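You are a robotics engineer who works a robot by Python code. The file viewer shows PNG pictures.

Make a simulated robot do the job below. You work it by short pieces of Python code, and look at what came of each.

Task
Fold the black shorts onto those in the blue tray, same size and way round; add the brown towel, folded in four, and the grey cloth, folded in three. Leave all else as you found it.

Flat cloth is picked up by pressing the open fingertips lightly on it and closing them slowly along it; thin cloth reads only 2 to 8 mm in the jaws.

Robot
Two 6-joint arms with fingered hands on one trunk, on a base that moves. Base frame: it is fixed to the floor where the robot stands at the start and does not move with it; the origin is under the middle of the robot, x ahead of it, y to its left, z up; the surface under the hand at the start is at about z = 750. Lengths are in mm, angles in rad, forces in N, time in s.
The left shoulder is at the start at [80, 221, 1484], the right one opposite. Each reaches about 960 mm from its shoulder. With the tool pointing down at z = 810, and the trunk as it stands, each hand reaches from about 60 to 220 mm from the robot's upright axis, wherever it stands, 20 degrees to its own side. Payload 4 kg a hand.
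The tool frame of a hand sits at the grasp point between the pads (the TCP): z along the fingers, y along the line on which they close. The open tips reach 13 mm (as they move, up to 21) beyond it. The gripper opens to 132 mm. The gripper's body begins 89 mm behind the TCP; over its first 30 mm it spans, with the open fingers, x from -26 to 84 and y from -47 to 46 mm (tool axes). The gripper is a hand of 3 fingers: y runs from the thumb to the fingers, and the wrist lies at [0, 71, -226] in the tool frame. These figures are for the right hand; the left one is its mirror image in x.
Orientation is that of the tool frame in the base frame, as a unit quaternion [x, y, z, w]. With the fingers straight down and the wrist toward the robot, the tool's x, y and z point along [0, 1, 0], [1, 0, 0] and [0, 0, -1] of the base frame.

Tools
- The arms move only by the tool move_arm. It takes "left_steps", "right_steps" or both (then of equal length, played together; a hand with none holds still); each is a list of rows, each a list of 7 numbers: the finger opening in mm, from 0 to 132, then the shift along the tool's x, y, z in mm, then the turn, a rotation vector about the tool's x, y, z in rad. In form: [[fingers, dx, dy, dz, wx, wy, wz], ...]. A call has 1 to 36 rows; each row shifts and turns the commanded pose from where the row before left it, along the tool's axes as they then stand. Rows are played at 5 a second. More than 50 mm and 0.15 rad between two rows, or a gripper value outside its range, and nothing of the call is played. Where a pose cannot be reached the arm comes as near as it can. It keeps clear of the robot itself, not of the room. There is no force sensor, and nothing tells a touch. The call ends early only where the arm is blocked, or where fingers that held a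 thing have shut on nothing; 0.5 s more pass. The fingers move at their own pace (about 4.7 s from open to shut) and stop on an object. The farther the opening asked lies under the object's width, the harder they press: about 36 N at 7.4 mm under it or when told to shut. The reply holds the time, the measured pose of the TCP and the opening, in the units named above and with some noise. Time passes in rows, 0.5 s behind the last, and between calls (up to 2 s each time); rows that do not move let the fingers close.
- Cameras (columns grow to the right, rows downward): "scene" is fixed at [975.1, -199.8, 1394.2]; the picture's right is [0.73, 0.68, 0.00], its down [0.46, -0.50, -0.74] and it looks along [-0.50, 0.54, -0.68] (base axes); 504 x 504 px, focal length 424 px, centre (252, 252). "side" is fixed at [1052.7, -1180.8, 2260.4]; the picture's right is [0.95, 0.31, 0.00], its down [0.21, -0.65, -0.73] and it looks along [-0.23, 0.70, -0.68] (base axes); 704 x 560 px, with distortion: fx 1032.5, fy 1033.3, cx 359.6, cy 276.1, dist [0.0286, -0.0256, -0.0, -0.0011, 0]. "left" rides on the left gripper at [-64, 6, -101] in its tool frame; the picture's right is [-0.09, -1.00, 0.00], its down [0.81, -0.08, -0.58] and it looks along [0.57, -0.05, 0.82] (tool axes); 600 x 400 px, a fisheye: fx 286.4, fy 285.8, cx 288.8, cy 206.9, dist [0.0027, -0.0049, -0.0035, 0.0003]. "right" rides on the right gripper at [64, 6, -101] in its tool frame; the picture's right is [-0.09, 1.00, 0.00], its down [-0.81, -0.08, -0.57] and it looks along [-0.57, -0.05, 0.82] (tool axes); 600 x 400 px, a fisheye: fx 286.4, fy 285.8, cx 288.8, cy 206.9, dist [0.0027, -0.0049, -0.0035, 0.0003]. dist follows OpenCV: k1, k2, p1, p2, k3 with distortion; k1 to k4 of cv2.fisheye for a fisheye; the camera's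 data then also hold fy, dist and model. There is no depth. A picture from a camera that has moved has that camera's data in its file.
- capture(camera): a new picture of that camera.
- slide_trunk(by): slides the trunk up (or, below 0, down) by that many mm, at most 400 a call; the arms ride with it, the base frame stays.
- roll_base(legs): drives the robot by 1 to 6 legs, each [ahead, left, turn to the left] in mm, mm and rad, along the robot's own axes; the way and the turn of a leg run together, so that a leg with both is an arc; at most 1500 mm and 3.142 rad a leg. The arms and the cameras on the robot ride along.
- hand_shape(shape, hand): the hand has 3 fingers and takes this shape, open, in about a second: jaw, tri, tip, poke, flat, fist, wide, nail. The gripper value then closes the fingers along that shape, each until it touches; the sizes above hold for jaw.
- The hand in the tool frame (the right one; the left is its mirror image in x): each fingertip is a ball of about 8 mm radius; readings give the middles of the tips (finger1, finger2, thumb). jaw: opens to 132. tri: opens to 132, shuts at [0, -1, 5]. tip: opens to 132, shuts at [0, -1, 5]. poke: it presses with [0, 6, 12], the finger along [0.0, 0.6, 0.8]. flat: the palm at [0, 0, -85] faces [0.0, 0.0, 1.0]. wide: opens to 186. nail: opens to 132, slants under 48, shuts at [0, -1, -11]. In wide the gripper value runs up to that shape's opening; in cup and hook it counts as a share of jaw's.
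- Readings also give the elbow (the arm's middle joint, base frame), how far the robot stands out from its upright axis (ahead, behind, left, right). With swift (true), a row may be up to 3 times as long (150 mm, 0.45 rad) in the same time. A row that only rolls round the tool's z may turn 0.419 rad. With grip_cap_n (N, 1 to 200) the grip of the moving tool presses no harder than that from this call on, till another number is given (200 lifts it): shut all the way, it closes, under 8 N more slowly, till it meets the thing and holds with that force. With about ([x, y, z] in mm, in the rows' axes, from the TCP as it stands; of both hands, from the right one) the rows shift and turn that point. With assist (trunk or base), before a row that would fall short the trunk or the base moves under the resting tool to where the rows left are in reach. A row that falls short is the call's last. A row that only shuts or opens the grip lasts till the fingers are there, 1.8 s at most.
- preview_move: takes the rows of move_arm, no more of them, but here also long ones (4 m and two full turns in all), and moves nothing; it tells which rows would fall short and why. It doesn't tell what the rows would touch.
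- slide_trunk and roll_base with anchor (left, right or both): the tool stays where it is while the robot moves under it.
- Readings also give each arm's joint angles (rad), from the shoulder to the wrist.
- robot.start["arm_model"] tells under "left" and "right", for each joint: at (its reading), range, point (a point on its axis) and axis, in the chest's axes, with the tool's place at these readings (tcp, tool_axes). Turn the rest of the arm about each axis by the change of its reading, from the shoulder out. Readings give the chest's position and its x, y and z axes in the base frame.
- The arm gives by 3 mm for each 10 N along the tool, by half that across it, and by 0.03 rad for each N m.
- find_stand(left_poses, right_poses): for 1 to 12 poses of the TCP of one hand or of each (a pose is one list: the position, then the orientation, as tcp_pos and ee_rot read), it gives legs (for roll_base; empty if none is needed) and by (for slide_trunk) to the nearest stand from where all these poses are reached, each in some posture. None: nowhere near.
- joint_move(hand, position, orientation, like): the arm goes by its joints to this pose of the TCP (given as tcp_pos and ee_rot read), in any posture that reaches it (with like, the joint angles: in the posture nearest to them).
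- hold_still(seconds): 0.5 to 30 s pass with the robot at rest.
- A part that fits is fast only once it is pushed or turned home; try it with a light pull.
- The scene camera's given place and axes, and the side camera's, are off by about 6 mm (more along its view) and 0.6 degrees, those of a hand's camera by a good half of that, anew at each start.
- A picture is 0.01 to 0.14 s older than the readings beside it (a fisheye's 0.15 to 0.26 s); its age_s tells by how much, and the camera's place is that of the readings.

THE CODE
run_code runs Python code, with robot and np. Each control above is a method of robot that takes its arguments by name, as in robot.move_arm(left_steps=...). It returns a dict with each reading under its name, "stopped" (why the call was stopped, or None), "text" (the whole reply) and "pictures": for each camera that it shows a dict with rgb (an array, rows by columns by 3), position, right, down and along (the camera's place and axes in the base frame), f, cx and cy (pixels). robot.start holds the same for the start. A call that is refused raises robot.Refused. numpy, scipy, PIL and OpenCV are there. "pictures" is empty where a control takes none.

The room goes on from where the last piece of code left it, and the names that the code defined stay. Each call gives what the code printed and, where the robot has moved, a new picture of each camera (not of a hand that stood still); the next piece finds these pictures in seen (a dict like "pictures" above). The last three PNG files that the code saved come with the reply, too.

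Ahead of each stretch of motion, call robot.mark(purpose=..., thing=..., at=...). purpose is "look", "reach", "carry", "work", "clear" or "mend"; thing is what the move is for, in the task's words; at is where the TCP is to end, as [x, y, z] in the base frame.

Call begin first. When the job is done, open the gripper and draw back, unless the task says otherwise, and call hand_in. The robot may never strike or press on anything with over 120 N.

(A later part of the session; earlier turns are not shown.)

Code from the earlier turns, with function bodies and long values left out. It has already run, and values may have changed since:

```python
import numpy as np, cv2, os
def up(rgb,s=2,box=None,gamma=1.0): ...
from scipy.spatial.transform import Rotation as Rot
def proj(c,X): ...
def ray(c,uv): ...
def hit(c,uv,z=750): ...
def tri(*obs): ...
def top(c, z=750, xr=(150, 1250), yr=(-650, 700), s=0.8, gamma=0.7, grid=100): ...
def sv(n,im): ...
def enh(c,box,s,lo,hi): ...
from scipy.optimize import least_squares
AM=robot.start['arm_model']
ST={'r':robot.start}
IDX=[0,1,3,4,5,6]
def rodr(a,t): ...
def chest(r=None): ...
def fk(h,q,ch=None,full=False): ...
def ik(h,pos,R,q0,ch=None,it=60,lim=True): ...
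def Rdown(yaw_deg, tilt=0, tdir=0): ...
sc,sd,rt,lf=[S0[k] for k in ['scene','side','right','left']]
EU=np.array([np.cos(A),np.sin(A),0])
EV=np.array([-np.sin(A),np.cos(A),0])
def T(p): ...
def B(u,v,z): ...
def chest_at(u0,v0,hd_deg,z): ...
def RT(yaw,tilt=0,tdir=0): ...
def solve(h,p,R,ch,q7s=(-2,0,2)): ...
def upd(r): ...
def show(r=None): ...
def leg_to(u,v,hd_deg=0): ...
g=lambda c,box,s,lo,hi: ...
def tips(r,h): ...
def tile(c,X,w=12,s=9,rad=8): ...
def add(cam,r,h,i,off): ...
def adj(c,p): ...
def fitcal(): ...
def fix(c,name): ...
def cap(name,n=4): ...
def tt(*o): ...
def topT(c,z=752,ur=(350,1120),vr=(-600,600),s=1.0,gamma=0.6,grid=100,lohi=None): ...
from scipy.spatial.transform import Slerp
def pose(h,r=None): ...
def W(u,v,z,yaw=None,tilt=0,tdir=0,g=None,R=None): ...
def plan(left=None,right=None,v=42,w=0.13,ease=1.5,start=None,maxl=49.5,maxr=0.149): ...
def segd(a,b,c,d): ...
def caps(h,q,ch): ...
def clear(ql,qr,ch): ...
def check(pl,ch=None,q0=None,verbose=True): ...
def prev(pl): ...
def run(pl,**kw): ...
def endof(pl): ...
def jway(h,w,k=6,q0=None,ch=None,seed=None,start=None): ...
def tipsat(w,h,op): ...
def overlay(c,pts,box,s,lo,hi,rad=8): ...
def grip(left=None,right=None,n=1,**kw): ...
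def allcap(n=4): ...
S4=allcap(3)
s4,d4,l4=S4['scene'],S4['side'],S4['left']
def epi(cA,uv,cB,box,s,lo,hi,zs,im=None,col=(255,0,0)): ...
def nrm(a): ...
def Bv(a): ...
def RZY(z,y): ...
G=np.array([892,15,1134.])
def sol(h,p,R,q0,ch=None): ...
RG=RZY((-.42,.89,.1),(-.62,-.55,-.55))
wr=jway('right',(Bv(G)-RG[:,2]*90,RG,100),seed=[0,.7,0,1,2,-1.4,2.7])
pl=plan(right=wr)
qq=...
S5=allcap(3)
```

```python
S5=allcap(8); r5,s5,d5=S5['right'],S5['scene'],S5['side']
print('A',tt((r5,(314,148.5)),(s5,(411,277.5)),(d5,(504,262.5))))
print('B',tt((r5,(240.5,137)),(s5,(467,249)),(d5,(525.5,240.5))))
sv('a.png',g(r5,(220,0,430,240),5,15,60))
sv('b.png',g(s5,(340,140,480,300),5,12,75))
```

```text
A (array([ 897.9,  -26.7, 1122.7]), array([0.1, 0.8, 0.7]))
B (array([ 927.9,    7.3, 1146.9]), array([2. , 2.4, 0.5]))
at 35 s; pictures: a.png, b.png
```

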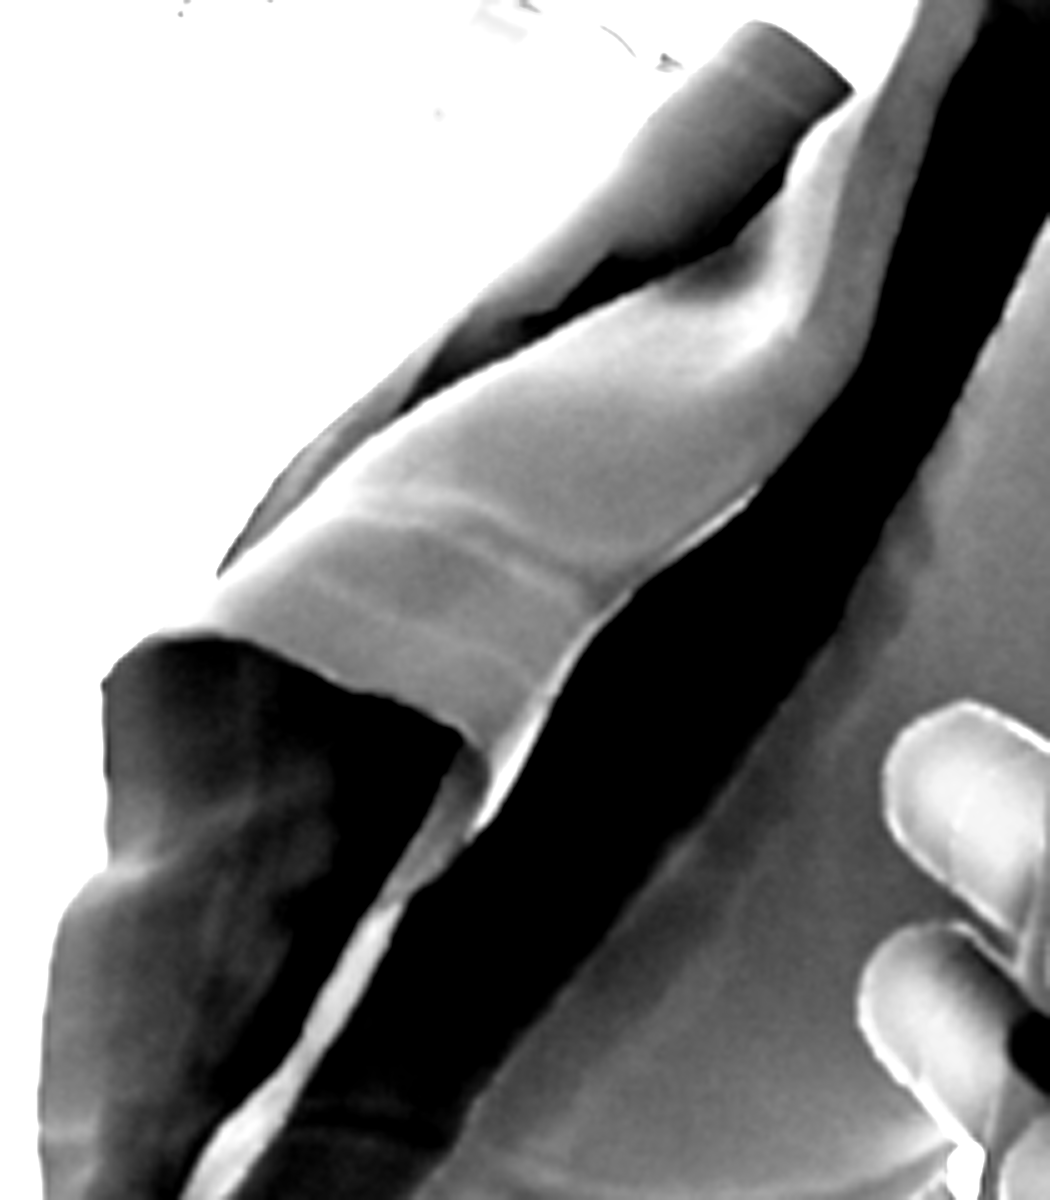

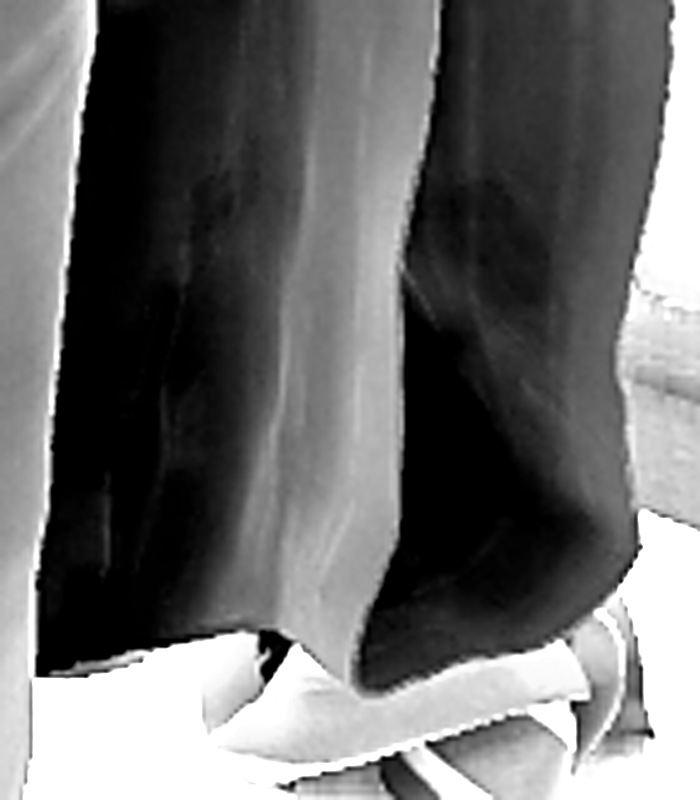

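```python
G=np.array([894,7,1138.])
pl=plan(right=[(Bv(G),RG,78)],v=22); check(pl); run(pl)
c=cap('right',1); sv('a.png',enh(c,(100,0,500,330),2.5,5,90))
grip(right=0,n=2)
```

```text
right rows 6 bad [] 
   qmin [ 0.03  0.67  0.67  1.99 -1.54  2.69] qmax [ 0.15  0.86  1.06  2.01 -1.36  2.82] maxstep 0.1 elbow z 1058
arm-arm clearance 256 at 6
t 36.7 stopped None base [242.0, 61.0, 0.128] chest z 1329.0
  left uvz [ 793.8   39.2 1439.7] grip 2.5 y [ 0.4   0.61 -0.69] z [ 0.69 -0.69 -0.21] q [-0.03  0.81  0.    2.35  1.25 -1.29  2.34]
  right uvz [ 893.7    6.4 1139.1] grip 77.5 y [-0.78 -0.3  -0.55] z [-0.42  0.9   0.11] q [ 0.04  0.66  0.    1.09  1.99 -1.35  2.84]
  err right [-0.3 -0.6  1.1] 0.005 tips [[11.8, 47.7, 4.9], [-11.6, 46.6, 5.6], [1.0, -47.3, 3.9]]
t 40.9 stopped None base [242.0, 61.0, 0.128] chest z 1329.0
  left uvz [ 793.7   39.2 1439.6] grip 2.5 y [ 0.4   0.61 -0.69] z [ 0.69 -0.69 -0.21] q [-0.03  0.81  0.    2.35  1.25 -1.29  2.34]
  right uvz [ 893.6    6.4 1139.2] grip 0.0 y [-0.78 -0.3  -0.55] z [-0.42  0.9   0.11] q [ 0.04  0.66  0.    1.09  1.99 -1.35  2.84]
  tips [[[12.6, 5.3, 5.7], [-12.2, 6.1, 6.8], [-0.4, -6.0, 4.5]]]
at 41 s; pictures: scene, right, side, a.png
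```

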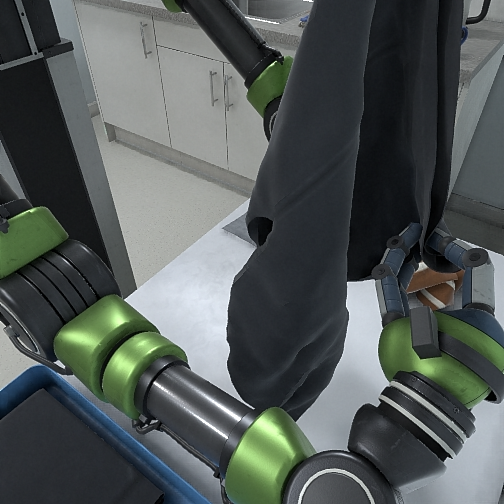

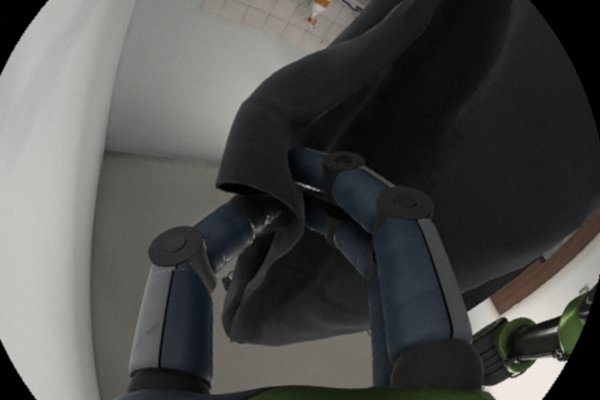

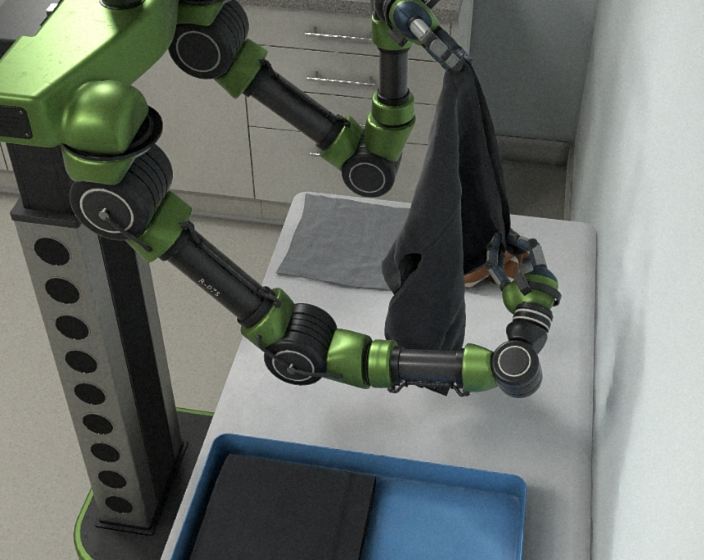

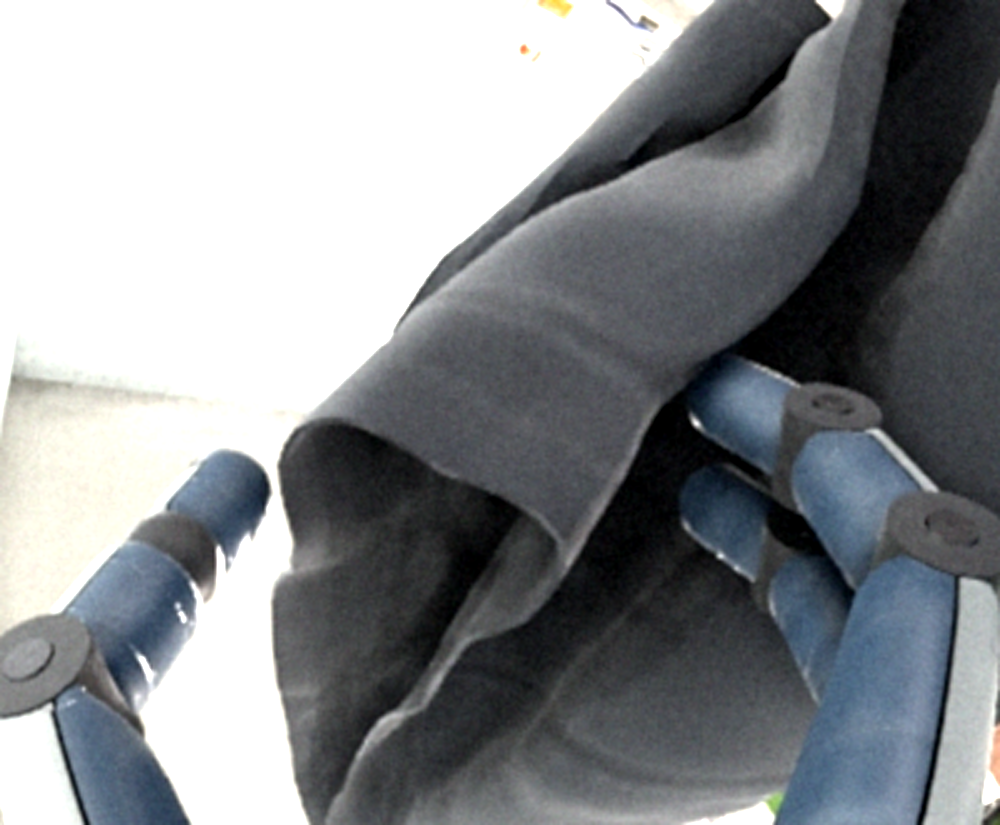

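```python
sv('a.png',enh(cap('right',4),(170,60,420,300),4,5,70))
RNG={h:np.array(AM[h]['range']) for h in AM}
def margin(h,q):
    m=np.minimum(q-RNG[h][:,0],RNG[h][:,1]-q)[IDX]; m=m.copy(); m[2]=min(q[3]-0.35,RNG[h][3,1]-q[3]); return m.min()
def best_R(h,p,Rn,ch,q0,mg=0.15,wq=0.0):
    """orientation nearest to Rn with joint margin"""
    lo=RNG[h][IDX,0]+mg; hi=RNG[h][IDX,1]-mg; lo[2]=0.45
    q0=np.array(q0,float)
    def f(x):
        q=np.zeros(7); q[IDX]=x; a,b=fk(h,q,ch)
        return np.r_[(a-p)/3,Rot.from_matrix(b@Rn.T).as_rotvec(),wq*(x-q0[IDX])]
    s=least_squares(f,np.clip(q0[IDX],lo+1e-3,hi-1e-3),bounds=(lo,hi),max_nfev=60)
    q=np.zeros(7); q[IDX]=s.x; a,b=fk(h,q,ch)
    return q,b,np.linalg.norm(a-p),np.degrees(Rot.from_matrix(b@Rn.T).magnitude())
def Tv(a): return np.array([a@EU,a@EV,a[2]]).round(2)
path=[(320,1270),(200,1160),(50,1030),(-100,880),(-170,810)]
for u0,v0,hd,cz in [(250,-120,0,1540),(200,-130,0,1520),(210,-180,20,1480)]:
    ch=chest_at(u0,v0,hd,cz); print(u0,v0,hd,cz)
    ql=np.array([.5,0,0,2,.7,-1.6,1.5]); qr=np.array([-.6,.7,0,1,1,-1.3,1.5])
    for i,(v,z) in enumerate(path):
        t=i/4
        ql,Rl,el,al=best_R('left',B(528,v,z),RT(90-35*t,45-30*t,45*t),ch,ql)
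        qr,Rr,er,ar=best_R('right',B(850,v,z),RT(-90-30*t,15,90),ch,qr)
        print(' ',v,z,'L',round(el),round(al),ql[IDX].round(1),'z',Tv(Rl[:,2]),'elb',T(fk('left',ql,ch,True)[2][2]).round(),'| R',round(er),round(ar),qr[IDX].round(1),'z',Tv(Rr[:,2]),'clr',round(clear(ql,qr,ch)))
```

```text
250 -120 0 1540
  320 1270 L 0 61 [ 1.7 -0.3  2.4  1.9 -1.9  1.6] z [ 0.89  0.1  -0.44] elb [ 343.   28. 1171.] | R 0 10 [-0.8  1.2  0.5  0.7 -0.9  2.1] z [ 0.13  0.35 -0.93] clr 148
  200 1160 L 0 100 [ 1.7 -0.7  2.4  1.6 -1.9  1.9] z [ 0.76 -0.17 -0.63] elb [ 360.  -99. 1221.] | R 0 0 [-0.7  0.9  0.9  0.7 -1.1  2.3] z [-0.    0.26 -0.97] clr 91
  50 1030 L 0 14 [ 0.1 -0.9  2.4  0.7 -1.3  0.8] z [ 0.62  0.04 -0.78] elb [  66.   62. 1275.] | R 0 0 [-0.5  0.5  1.1  0.8 -1.1  2.2] z [-0.    0.26 -0.97] clr 174
  -100 880 L 0 0 [-0.9 -0.4  1.9  0.3 -1.2  1.9] z [ 0.32  0.21 -0.92] elb [ 271.  175. 1177.] | R 0 0 [-0.2  0.4  0.9  1.  -1.   1.8] z [ 0.    0.26 -0.97] clr 104
  -170 810 L 0 0 [-0.9 -0.1  1.4  0.4 -1.2  1.7] z [ 0.18  0.18 -0.97] elb [ 330.  102. 1164.] | R 0 1 [-0.1  0.5  0.5  1.2 -0.8  1.5] z [ 0.01  0.25 -0.97] clr 98
200 -130 0 1520
  320 1270 L 0 42 [ 1.5 -0.2  2.4  1.8 -1.9  1.2] z [ 0.93  0.19 -0.31] elb [ 280.   36. 1148.] | R 0 23 [-0.8  1.2  0.5  0.8 -0.6  2. ] z [ 0.31  0.46 -0.83] clr 159
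  200 1160 L 0 44 [ 1.4 -0.8  2.4  1.3 -1.9  0.1] z [ 0.93  0.29 -0.2 ] elb [ 251. -140. 1222.] | R 0 2 [-0.7  1.1  0.5  0.8 -1.   2.1] z [ 0.02  0.27 -0.96] clr 137
  50 1030 L 0 10 [-0.  -0.5  2.4  0.5 -1.8  1.3] z [ 0.32  0.14 -0.94] elb [ 144.   92. 1170.] | R 0 0 [-0.5  0.7  0.9  0.8 -1.1  2.1] z [-0.    0.26 -0.97] clr 147
  -100 880 L 0 0 [-0.7 -0.3  1.9  0.3 -1.3  1.7] z [ 0.32  0.21 -0.92] elb [ 227.  138. 1151.] | R 0 0 [-0.2  0.6  0.6  1.1 -0.9  1.7] z [ 0.    0.26 -0.97] clr 114
  -170 810 L 0 0 [-0.8 -0.1  1.5  0.4 -1.3  1.6] z [ 0.18  0.18 -0.97] elb [ 293.   79. 1144.] | R 0 10 [-0.2  0.6  0.5  1.2 -0.7  1.4] z [ 0.14  0.19 -0.97] clr 70
210 -180 20 1480
  320 1270 L 0 28 [ 0.9  0.1  2.4  1.5 -1.9  1.3] z [ 0.87  0.2  -0.45] elb [ 234.  117. 1110.] | R 0 6 [-0.5  1.3  0.5  0.7 -1.   2.3] z [ 0.08  0.33 -0.94] clr 247
  200 1160 L 0 35 [ 0.8 -0.4  2.4  1.4 -1.9  0.7] z [ 0.92  0.07 -0.38] elb [ 170.  -31. 1116.] | R 0 0 [-0.4  0.9  1.1  0.6 -1.2  2.5] z [-0.    0.26 -0.97] clr 251
  50 1030 L 0 1 [-0.3 -0.3  2.4  0.5 -1.9  1.2] z [ 0.45  0.19 -0.87] elb [ 126.   47. 1114.] | R 0 0 [-0.2  0.5  1.4  0.7 -1.2  2.4] z [-0.    0.26 -0.97] clr 149
  -100 880 L 0 0 [-0.8 -0.2  1.9  0.4 -1.5  1.5] z [ 0.32  0.21 -0.92] elb [ 179.   72. 1106.] | R 0 0 [ 0.1  0.3  1.3  0.9 -1.1  2. ] z [-0.    0.26 -0.97] clr 97
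  -170 810 L 0 0 [-0.9 -0.   1.5  0.4 -1.5  1.5] z [ 0.18  0.18 -0.97] elb [ 244.   33. 1106.] | R 0 0 [ 0.2  0.3  1.1  1.  -1.   1.9] z [ 0.    0.26 -0.97] clr 63
at 41 s; pictures: a.png
```

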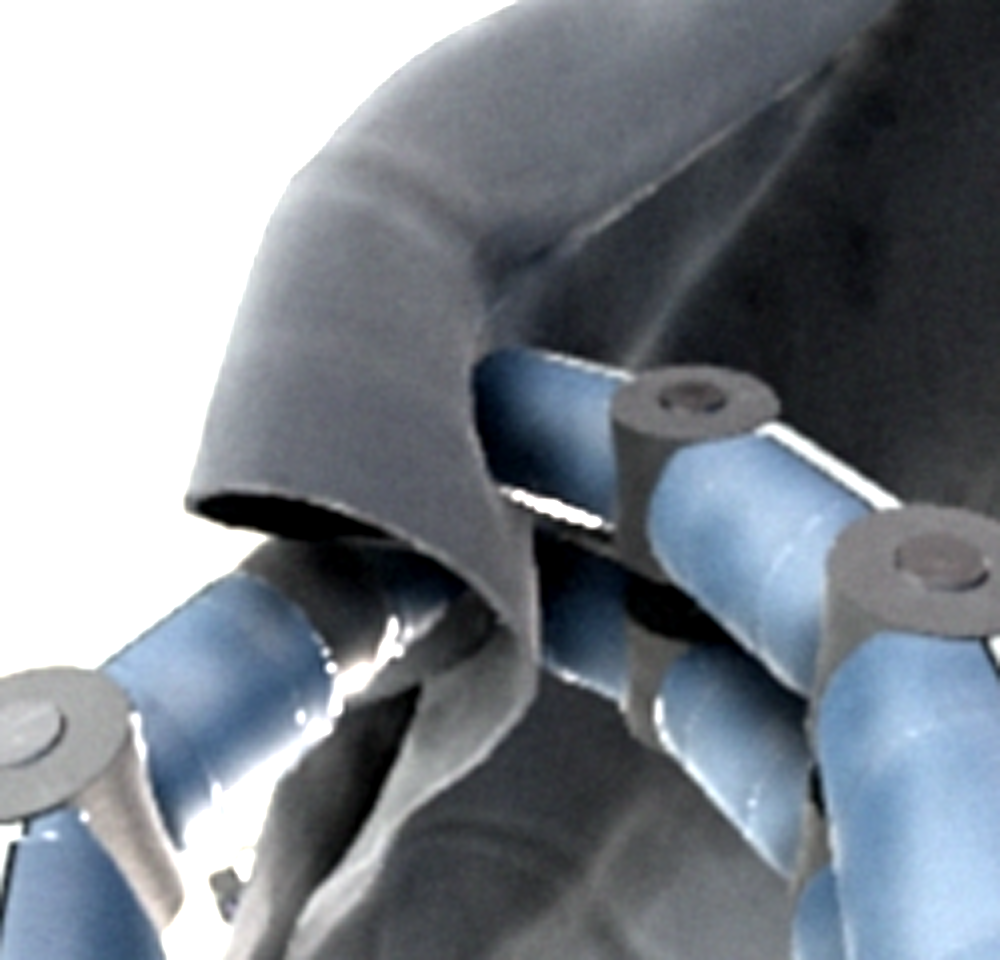

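```python
for uv in [(497,347),(520,335),(560,300)]: print(T(hit(rt,uv,750)))
sv('a.png',enh(rt,(440,160,600,400),4,60,190))
for u0,v0,hd,cz in [(200,-230,40,1329),(200,-230,40,1430),(230,-250,50,1329),(230,-250,50,1430),(170,-200,30,1400)]:
    ch=chest_at(u0,v0,hd,cz); print(u0,v0,hd,cz)
    ql=np.array([.3,0,0,2,.7,-1.6,1.5]); qr=np.array([-.3,.7,0,1,1,-1.3,2.2])
    for i,(v,z) in enumerate(path):
        t=i/4
        ql,Rl,el,al=best_R('left',B(528,v,z),RT(110-35*t,60-40*t,20),ch,ql)
        qr,Rr,er,ar=best_R('right',B(850,v,z),RT(-80-10*t,40-20*t,90),ch,qr)
        print(' ',v,z,'L',round(el),round(al),ql[IDX].round(1),'elb',T(fk('left',ql,ch,True)[2][2]).round(),'| R',round(er),round(ar),qr[IDX].round(1),'elb',T(fk('right',qr,ch,True)[2][2]).round(),'clr',round(clear(ql,qr,ch)))
```

```text
[ 953.7 -728.2  750. ]
[1023.5 -709.   750. ]
[1109.5 -595.9  750. ]
200 -230 40 1329
  320 1270 L 0 4 [ 0.3  0.6  2.2  1.4 -1.9  1.6] elb [ 250.  209. 1051.] | R 0 0 [-0.1  1.2  1.   1.  -1.2  2.3] elb [ 657.  -90. 1220.] clr 266
  200 1160 L 0 15 [ 0.2  0.3  2.4  1.3 -1.9  1.6] elb [211. 100. 981.] | R 0 0 [ 0.   0.8  1.5  1.  -1.4  2.4] elb [ 641. -160. 1102.] clr 264
  50 1030 L 0 20 [-0.2 -0.   2.4  1.2 -1.9  1.5] elb [152.   9. 954.] | R 0 0 [ 0.2  0.5  1.7  1.  -1.5  2.3] elb [ 591. -255. 1014.] clr 214
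  -100 880 L 0 0 [-0.9 -0.1  2.2  0.4 -1.6  1.6] elb [117.  -8. 953.] | R 0 0 [ 0.5  0.2  1.7  1.1 -1.6  1.9] elb [ 525. -324.  972.] clr 96
  -170 810 L 0 0 [-1.  -0.   1.9  0.5 -1.6  1.6] elb [155. -20. 954.] | R 0 0 [ 0.6  0.2  1.6  1.  -1.6  1.8] elb [ 508. -340.  966.] clr 49
200 -230 40 1430
  320 1270 L 0 0 [ 0.3  0.4  2.2  1.3 -1.9  1.4] elb [ 217.  149. 1102.] | R 0 0 [-0.1  1.   1.1  1.  -1.1  2.2] elb [ 642. -106. 1264.] clr 266
  200 1160 L 0 2 [ 0.1  0.1  2.4  1.  -1.9  1.3] elb [ 172.   39. 1060.] | R 0 0 [ 0.   0.7  1.4  1.  -1.2  2.2] elb [ 614. -182. 1163.] clr 266
  50 1030 L 0 0 [-0.4 -0.2  2.4  0.6 -1.7  1.3] elb [  93.  -18. 1055.] | R 0 0 [ 0.2  0.4  1.6  1.1 -1.4  2. ] elb [ 560. -271. 1095.] clr 199
  -100 880 L 0 0 [-0.9 -0.2  2.   0.5 -1.3  1.5] elb [  90.   -2. 1055.] | R 0 0 [ 0.5  0.2  1.4  1.1 -1.5  1.7] elb [ 516. -326. 1070.] clr 109
  -170 810 L 0 0 [-1.  -0.   1.7  0.5 -1.4  1.5] elb [ 147.  -17. 1055.] | R 0 0 [ 0.6  0.2  1.3  1.1 -1.5  1.5] elb [ 514. -339. 1069.] clr 75
230 -250 50 1329
  320 1270 L 0 3 [ 0.2  0.7  2.1  1.4 -1.9  1.6] elb [ 243.  186. 1062.] | R 0 0 [ 0.   1.1  1.3  0.9 -1.2  2.4] elb [ 685.  -74. 1178.] clr 266
  200 1160 L 0 11 [-0.   0.3  2.4  1.1 -1.9  1.5] elb [211.  66. 983.] | R 0 0 [ 0.2  0.7  1.7  0.9 -1.4  2.5] elb [ 664. -151. 1074.] clr 266
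  50 1030 L 0 14 [-0.3  0.   2.4  1.1 -1.9  1.4] elb [150. -24. 955.] | R 0 0 [ 0.4  0.4  1.9  1.  -1.5  2.3] elb [ 605. -252.  993.] clr 215
  -100 880 L 0 0 [-0.9 -0.1  2.2  0.5 -1.7  1.5] elb [112. -46. 953.] | R 0 0 [ 0.7  0.1  1.9  1.1 -1.6  2. ] elb [ 527. -317.  960.] clr 90
  -170 810 L 0 0 [-1.1 -0.   1.9  0.5 -1.7  1.6] elb [146. -53. 954.] | R 0 0 [ 0.8  0.   1.8  1.  -1.7  1.8] elb [ 509. -328.  956.] clr 35
230 -250 50 1430
  320 1270 L 0 0 [ 0.2  0.5  2.1  1.3 -1.9  1.3] elb [ 215.  132. 1114.] | R 0 0 [ 0.   0.9  1.3  0.9 -1.1  2.3] elb [ 664.  -98. 1222.] clr 266
  200 1160 L 0 3 [-0.   0.1  2.3  1.  -1.9  1.3] elb [ 176.   21. 1065.] | R 0 0 [ 0.2  0.6  1.6  1.  -1.3  2.3] elb [ 631. -180. 1134.] clr 266
  50 1030 L 0 0 [-0.5 -0.1  2.3  0.7 -1.7  1.2] elb [ 105.  -50. 1054.] | R 0 0 [ 0.4  0.2  1.8  1.1 -1.4  2.1] elb [ 567. -272. 1076.] clr 203
  -100 880 L 0 0 [-0.9 -0.2  2.   0.5 -1.4  1.4] elb [  85.  -43. 1055.] | R 0 0 [ 0.7  0.1  1.6  1.1 -1.5  1.7] elb [ 514. -319. 1058.] clr 101
  -170 810 L 0 0 [-1.1 -0.   1.7  0.5 -1.4  1.4] elb [ 137.  -51. 1054.] | R 0 0 [ 0.8  0.1  1.5  1.  -1.5  1.5] elb [ 511. -327. 1058.] clr 59
170 -200 30 1400
  320 1270 L 0 1 [ 0.5  0.4  2.4  1.3 -1.9  1.5] elb [ 232.  186. 1072.] | R 0 0 [-0.2  1.2  0.7  1.1 -1.1  2. ] elb [ 620. -104. 1306.] clr 266
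  200 1160 L 0 15 [ 0.3  0.1  2.4  1.3 -1.9  1.4] elb [ 178.   83. 1030.] | R 0 0 [-0.1  0.8  1.2  1.1 -1.3  2.1] elb [ 599. -174. 1178.] clr 264
  50 1030 L 0 7 [-0.3 -0.1  2.4  0.7 -1.8  1.5] elb [ 131.   31. 1024.] | R 0 0 [ 0.1  0.5  1.4  1.1 -1.4  2. ] elb [ 555. -260. 1096.] clr 192
  -100 880 L 0 0 [-0.9 -0.2  2.   0.4 -1.4  1.6] elb [ 106.   40. 1025.] | R 0 0 [ 0.3  0.4  1.3  1.1 -1.5  1.7] elb [ 515. -322. 1061.] clr 104
  -170 810 L 0 0 [-1.  -0.   1.7  0.5 -1.4  1.6] elb [ 160.   18. 1025.] | R 0 0 [ 0.4  0.3  1.2  1.  -1.5  1.5] elb [ 512. -339. 1059.] clr 70
at 41 s; pictures: a.png
```

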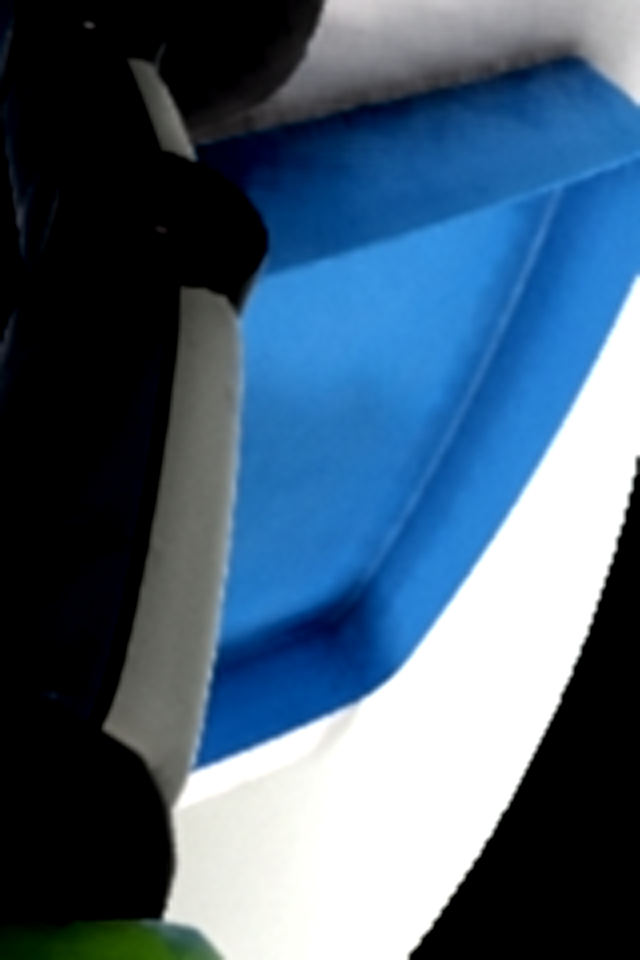

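```python
lg=leg_to(180,-250,40); print(lg)
robot.mark(purpose='carry',thing='black shorts (to lay them out flat)',at=B(591,107,1440).tolist())
r=upd(robot.roll_base(legs=[lg])); show()
```

```text
[-161.53990043456872, -243.5158445236945, 0.7045220532012951]
t 44.1 stopped None base [210.6, -221.7, 0.837] chest z 1329.0
  left uvz [ 591.4  109.3 1440.2] grip 2.5 y [-0.09  0.72 -0.69] z [ 0.97 -0.08 -0.21] q [-0.03  0.81  0.    2.35  1.25 -1.29  2.34]
  right uvz [ 688.4  149.1 1139.3] grip 0.0 y [-0.4  -0.73 -0.55] z [-0.9   0.41  0.11] q [ 0.04  0.66  0.    1.09  2.   -1.36  2.83]
at 44 s; pictures: scene, right, left, side
```

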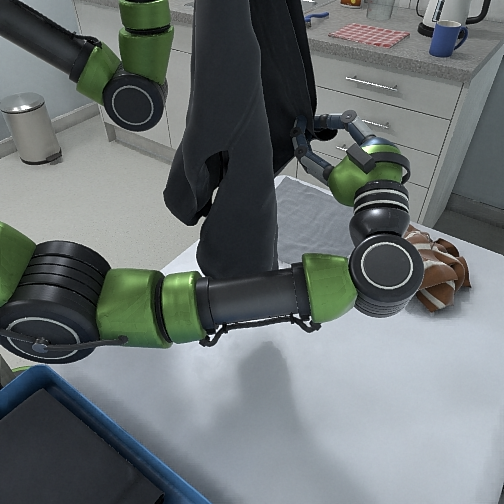

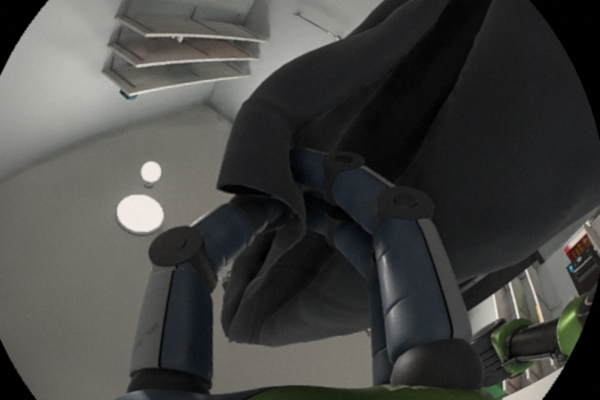

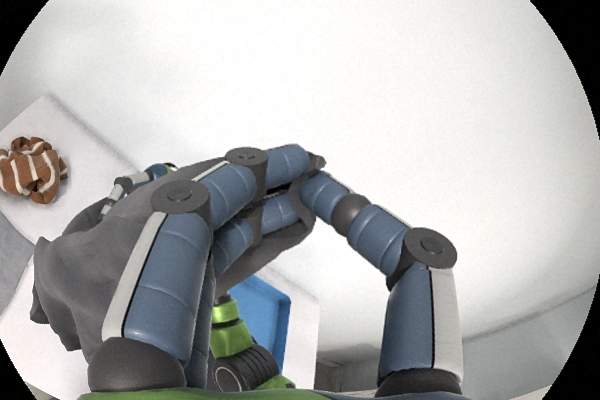

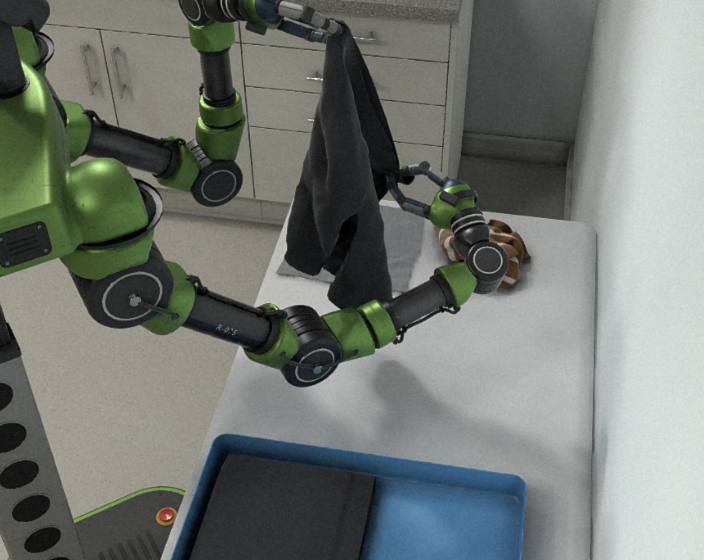

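```python
def mixR(Ra,Rb,t): return Slerp([0,1],Rot.from_matrix([Ra,Rb]))(t).as_matrix()
def span(pl): d=np.linalg.norm(pl['left']['P']-pl['right']['P'],axis=1); print('span',d.round().astype(int).tolist())
ch=chest()
ql,RL0,_,_=best_R('left',B(528,315,1290),RT(110,62,15),ch,ST['r']['left_joint angles']); qr,RR0,_,_=best_R('right',B(848,315,1290),RT(-85,45,110),ch,ST['r']['right_joint angles'])
print(ql,qr)
pl=plan(left=[W(565,205,1400,R=mixR(pose('left')[1],RL0,.45)),W(528,315,1290,R=RL0)],right=[W(825,225,1255,R=mixR(pose('right')[1],RR0,.5)),W(848,315,1290,R=RR0)],v=20,w=0.1,ease=3)
check(pl); span(pl); prev(pl)
```

```text
[ 0.34426982  0.7327261   0.          2.09917563  1.42491897 -1.8534462
  1.63797467] [-0.05536154  1.40136092  0.          0.5706793   1.21902472 -1.09756486
  2.27212158]
left rows 21 bad [] 
   qmin [-0.02  0.73  2.1   1.26 -1.85  1.64] qmax [ 0.34  0.86  2.33  1.47 -1.28  2.33] maxstep 0.07 elbow z 1076
right rows 21 bad [] 
   qmin [-0.06  0.67  0.54  1.22 -1.39  2.27] qmax [ 0.1   1.4   1.07  2.   -1.1   2.82] maxstep 0.07 elbow z 1058
arm-arm clearance 239 at 7
span [319, 317, 313, 307, 302, 298, 296, 295, 296, 297, 298, 298, 298, 298, 299, 300, 302, 306, 311, 316, 319, 320]
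every row is in reach
left fingertips at the last pose, as now bent (base frame): [[489.0, 388.0, 1298.0], [479.0, 381.0, 1277.0], [488.0, 372.0, 1290.0]]
right fingertips at the last pose, as now bent (base frame): [[808.0, 429.0, 1280.0], [786.0, 422.0, 1284.0], [796.0, 434.0, 1291.0]]
at 46 s; pictures: scene, side
```

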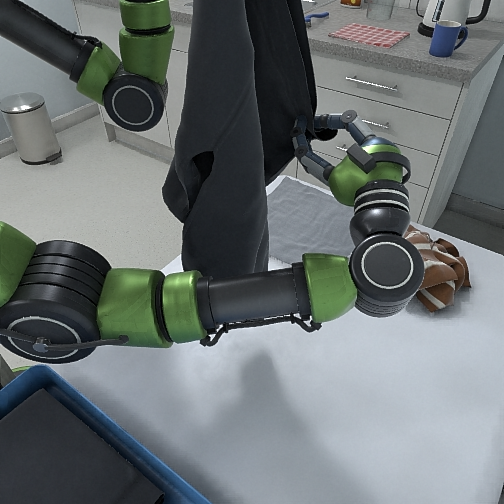

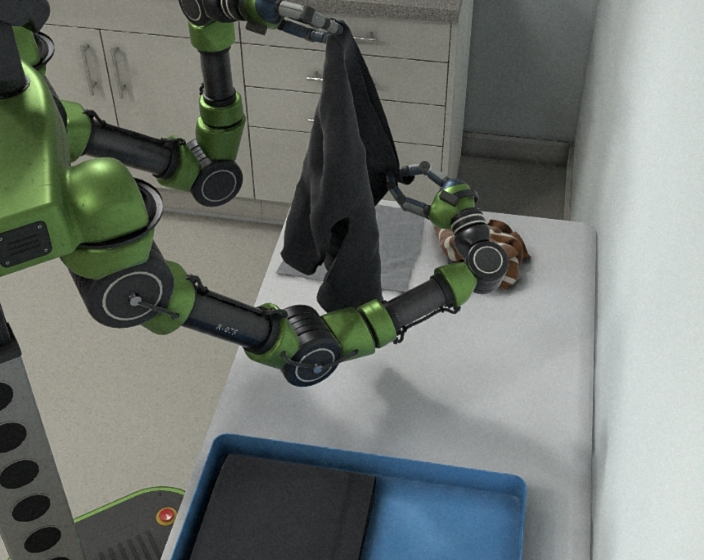

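```python
robot.mark(purpose='work',thing='black shorts (spread by the waistband)',at=B(848,315,1290).tolist())
run(pl)
```

```text
t 51.7 stopped None base [210.7, -221.8, 0.837] chest z 1329.0
  left uvz [ 527.5  315.5 1290.2] grip 2.5 y [-0.3   0.95 -0.08] z [ 0.85  0.22 -0.47] q [ 0.34  0.73  0.    2.12  1.43 -1.85  1.66]
  right uvz [ 848.1  315.8 1290.1] grip 0.0 y [-0.01 -0.73 -0.68] z [-0.24  0.66 -0.71] q [-0.05  1.38  0.    0.64  1.21 -1.12  2.31]
  err left [-0.5  0.5  0.2] 0.007 tips [[-12.1, 0.9, 4.8], [12.1, 1.2, 3.4], [-0.7, -12.1, 2.4]]
  err right [0.1 0.8 0.1] 0.004 tips [[11.6, 5.6, 6.1], [-12.2, 6.1, 6.8], [-0.4, -6.0, 4.5]]
at 52 s; pictures: scene, right, left, side
```

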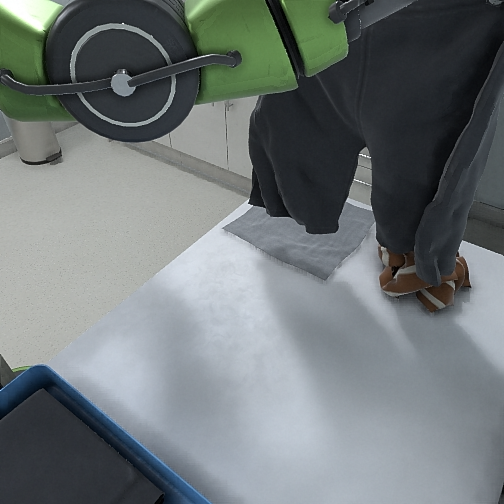

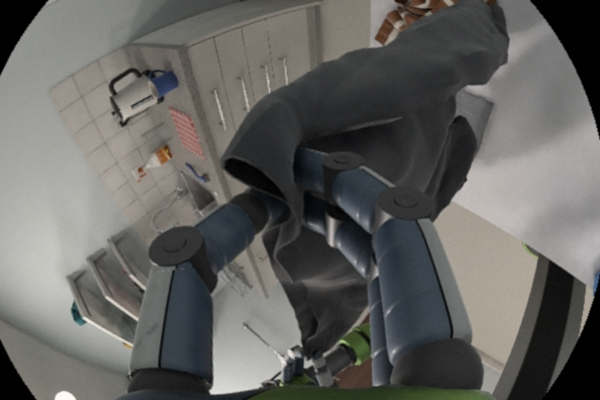

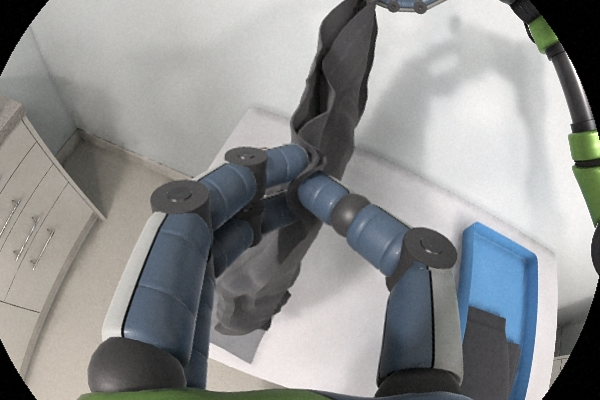

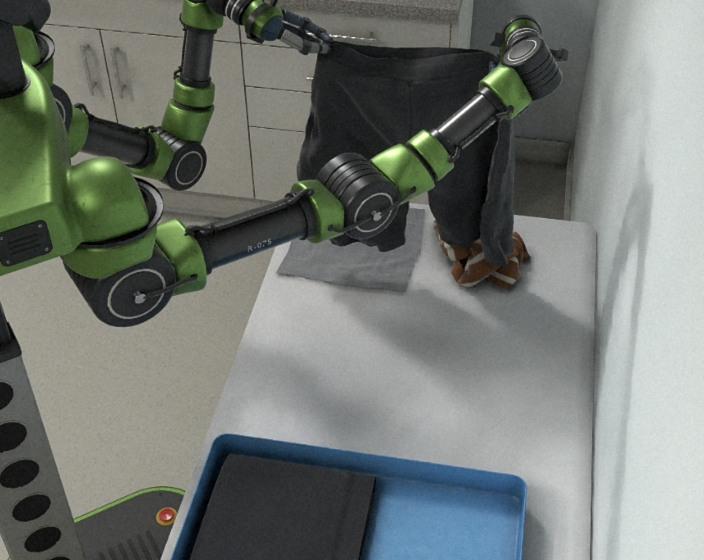

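```python
for i in range(10): cap('scene',1)
S6=allcap(4)
def vert(c,v0,ur=(380,1050),zr=(740,1330),s=1.5,lohi=(10,100)):
    U,Z=np.meshgrid(np.arange(ur[0],ur[1],1/s),np.arange(zr[1],zr[0],-1/s))
    X=U[...,None]*EU+v0*EV+Z[...,None]*np.array([0,0,1.]); uv=proj(c,X).astype(np.float32)
    im=cv2.remap(np.clip((c['rgbf']-lohi[0])/(lohi[1]-lohi[0])*255,0,255).astype(np.uint8),uv[...,0],uv[...,1],cv2.INTER_CUBIC)
    for u in range(400,ur[1],100): q=int((u-ur[0])*s); cv2.line(im,(q,0),(q,im.shape[0]),(255,200,0),1); cv2.putText(im,str(u),(q+2,12),0,.45,(255,0,0),1)
    for z in range(800,zr[1],100): q=int((zr[1]-z)*s); cv2.line(im,(0,q),(im.shape[1],q),(255,200,0),1); cv2.putText(im,str(z),(2,q-2),0,.45,(255,0,0),1)
    return im
sv('a.png',vert(S6['side'],315,lohi=(10,80))); sv('b.png',vert(S6['scene'],315,lohi=(15,110)))
sv('c.png',np.hstack([enh(S6['left'],(190,0,420,350),2.5,20,140),enh(S6['right'],(210,0,520,350),2.5,15,110)]))
```

```text
at 56 s; pictures: a.png, b.png, c.png
```

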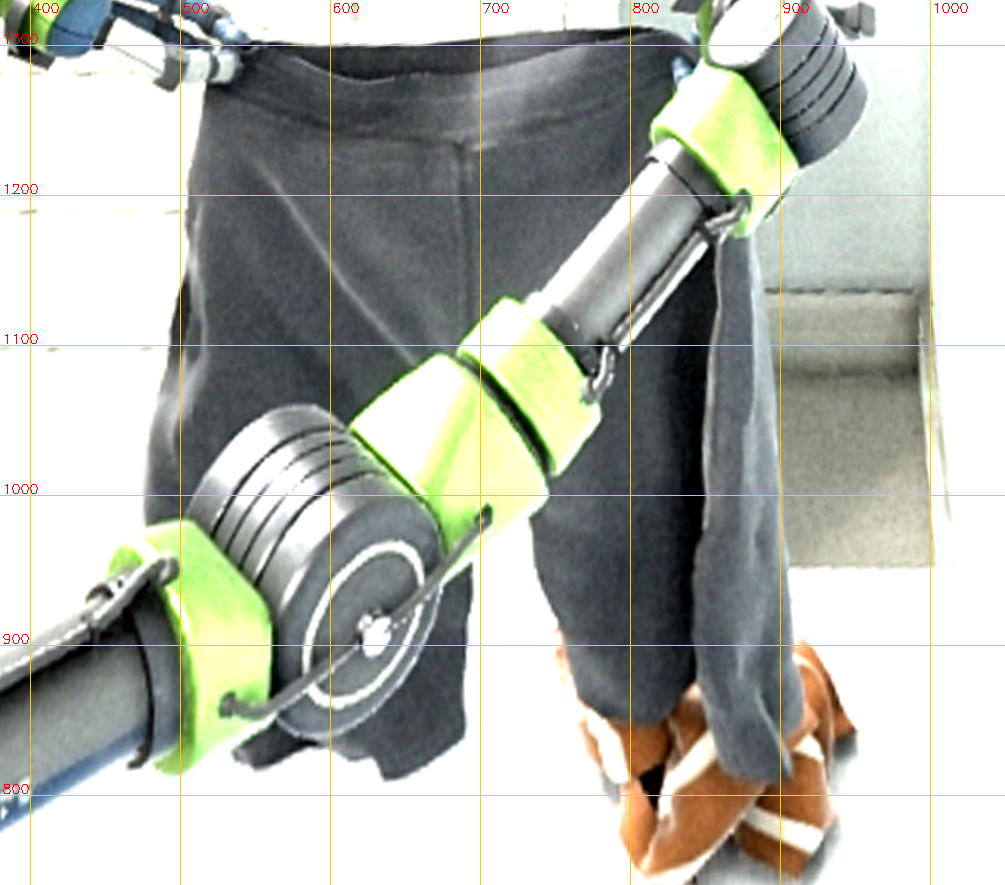

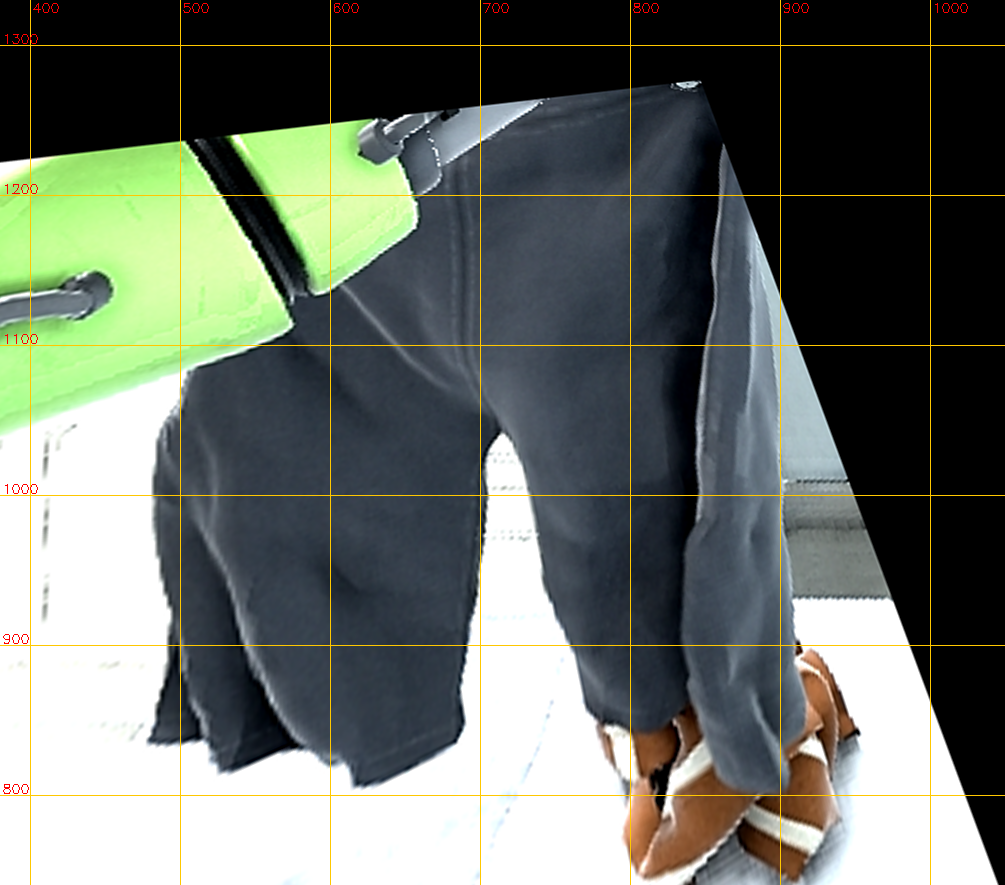

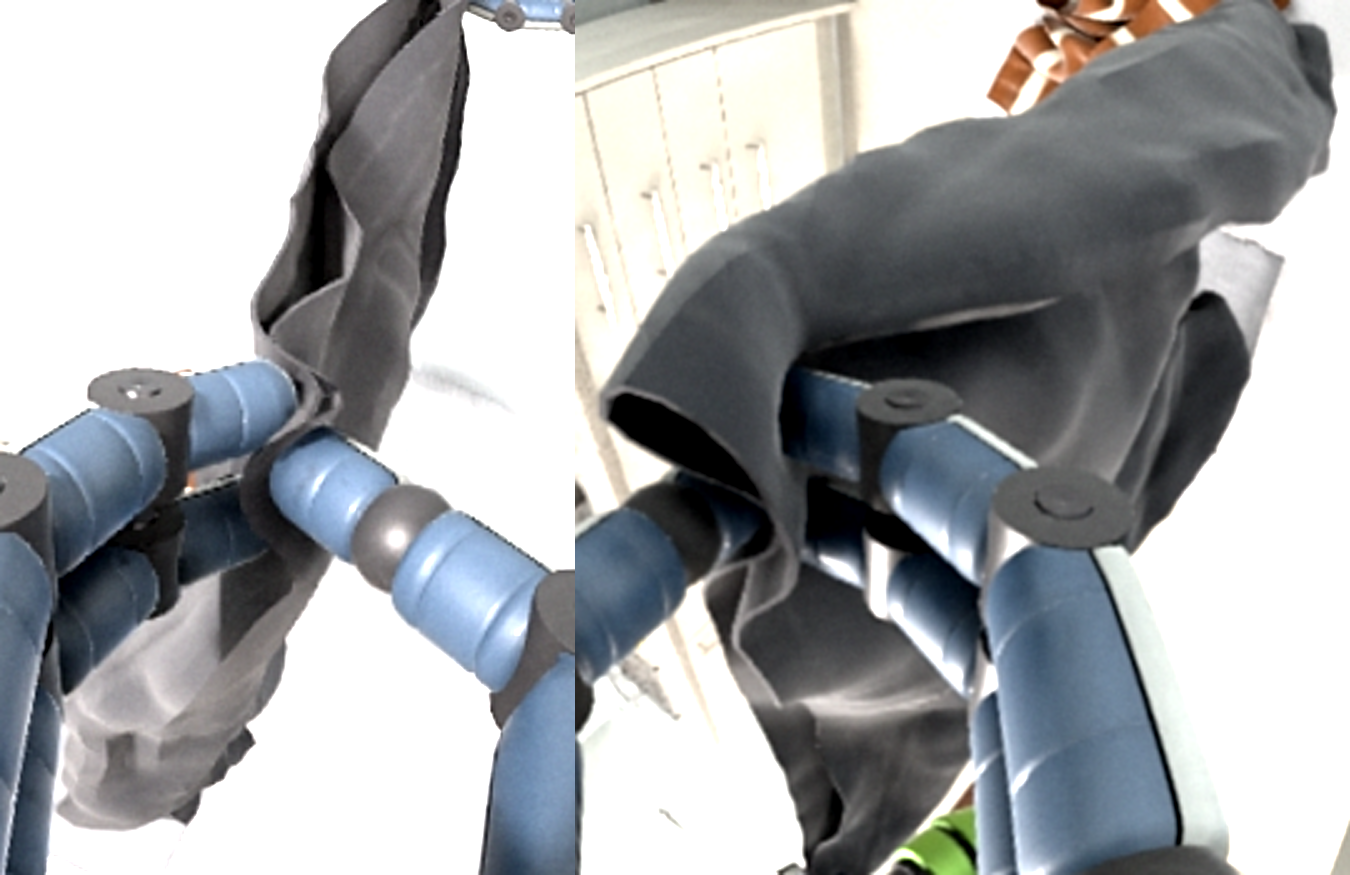

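```python
ch=chest(); ql=np.array(ST['r']['left_joint angles']); qr=np.array(ST['r']['right_joint angles'])
path=[(272,1215),(170,1150),(30,1030),(-110,885),(-172,818)]
wl=[];wr=[]
for i,(v,z) in enumerate(path):
    t=(i+0.5)/4.5
    ql,Rl,el,al=best_R('left',B(524,v,z),RT(110-35*t,62-42*t,15),ch,ql,0.17)
    qr,Rr,er,ar=best_R('right',B(856,v,z),RT(-85-10*t,45-30*t,105),ch,qr,0.17)
    wl.append(W(524,v,z,R=Rl)); wr.append(W(856,v,z,R=Rr)); print(round(al),round(ar))
pl=plan(left=wl,right=wr,v=[28,32,32,32,24],ease=2); check(pl); span(pl); prev(pl)
```

```text
5 0
14 0
16 0
0 0
0 0
left rows 25 bad [] 
   qmin [-0.95 -0.09  1.93  0.51 -1.86  1.48] qmax [ 0.35  0.73  2.43  1.43 -1.64  1.65] maxstep 0.11 elbow z 952
right rows 25 bad [] 
   qmin [-0.05  0.28  0.57  0.93 -1.58  1.96] qmax [ 0.55  1.4   1.6   1.22 -1.1   2.48] maxstep 0.12 elbow z 979
arm-arm clearance 63 at 25
span [321, 322, 325, 329, 332, 333, 333, 333, 332, 332, 332, 332, 332, 332, 332, 332, 332, 332, 332, 332, 332, 332, 332, 332, 332, 332]
every row is in reach
left fingertips at the last pose, as now bent (base frame): [[557.0, -98.0, 813.0], [534.0, -94.0, 807.0], [544.0, -109.0, 810.0]]
right fingertips at the last pose, as now bent (base frame): [[882.0, -59.0, 810.0], [858.0, -61.0, 812.0], [870.0, -49.0, 815.0]]
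at 58 s; pictures: scene, side
```

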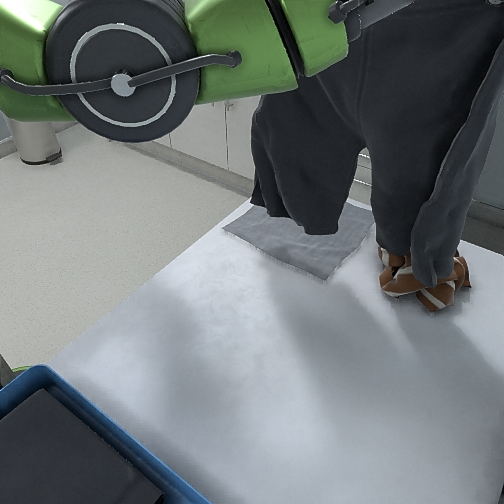

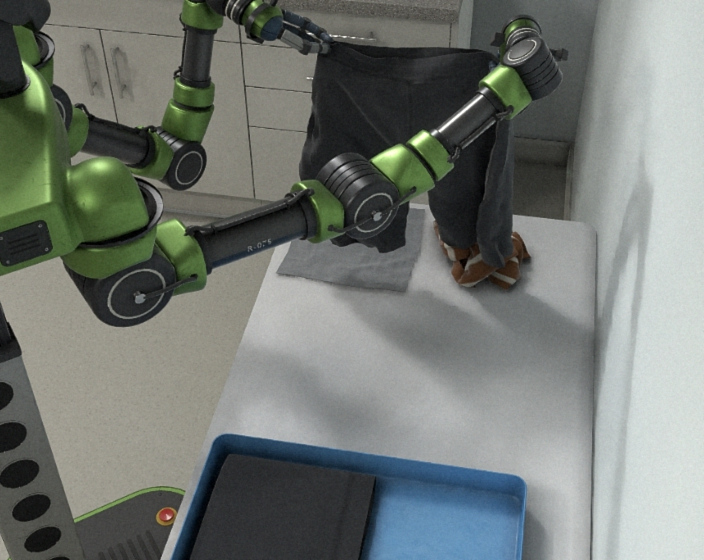

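```python
wl2=[W(526,283,1268,R=mixR(pose('left')[1],wl[0][1],.5)),W(524,250,1210,R=wl[0][1]),W(524,160,1143,R=wl[1][1])]+wl[2:]
wr2=[W(852,283,1268,R=mixR(pose('right')[1],wr[0][1],.5)),W(855,250,1210,R=wr[0][1]),W(855,160,1143,R=wr[1][1])]+wr[2:]
pl=plan(left=wl2,right=wr2,v=[22,28,32,32,32,24],ease=2); check(pl); span(pl)
robot.mark(purpose='work',thing='black shorts (lay flat)',at=B(856,-172,818).tolist())
run(pl)
```

```text
left rows 26 bad [] 
   qmin [-0.95 -0.09  1.93  0.51 -1.85  1.48] qmax [ 0.35  0.73  2.43  1.43 -1.64  1.66] maxstep 0.1 elbow z 952
right rows 26 bad [] 
   qmin [-0.05  0.28  0.57  0.93 -1.58  1.96] qmax [ 0.55  1.4   1.6   1.22 -1.1   2.47] maxstep 0.12 elbow z 979
arm-arm clearance 63 at 26
span [321, 321, 324, 326, 329, 330, 332, 332, 331, 331, 331, 331, 332, 332, 332, 332, 332, 332, 332, 332, 332, 332, 332, 332, 332, 332, 332]
t 63.6 stopped None base [210.7, -221.8, 0.837] chest z 1329.0
  left uvz [ 526.2 -169.8  814.9] grip 2.2 y [0.23 0.96 0.18] z [ 0.33  0.1  -0.94] q [-0.96  0.01  0.    1.92  0.52 -1.64  1.57]
  right uvz [ 853.7 -174.8  817.3] grip 0.0 y [-0.1  -0.97 -0.24] z [-0.07  0.25 -0.97] q [ 0.56  0.27  0.    1.53  0.93 -1.58  1.96]
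  err left [ 2.2  2.2 -3.1] 0.012 tips [[-12.1, 0.9, 4.8], [12.1, 1.2, 3.4], [-0.7, -12.1, 2.4]]
  err right [-2.3 -2.8 -0.7] 0.004 tips [[11.6, 5.6, 6.1], [-12.2, 6.1, 6.8], [-0.4, -6.0, 4.5]]
at 64 s; pictures: scene, right, left, side
```

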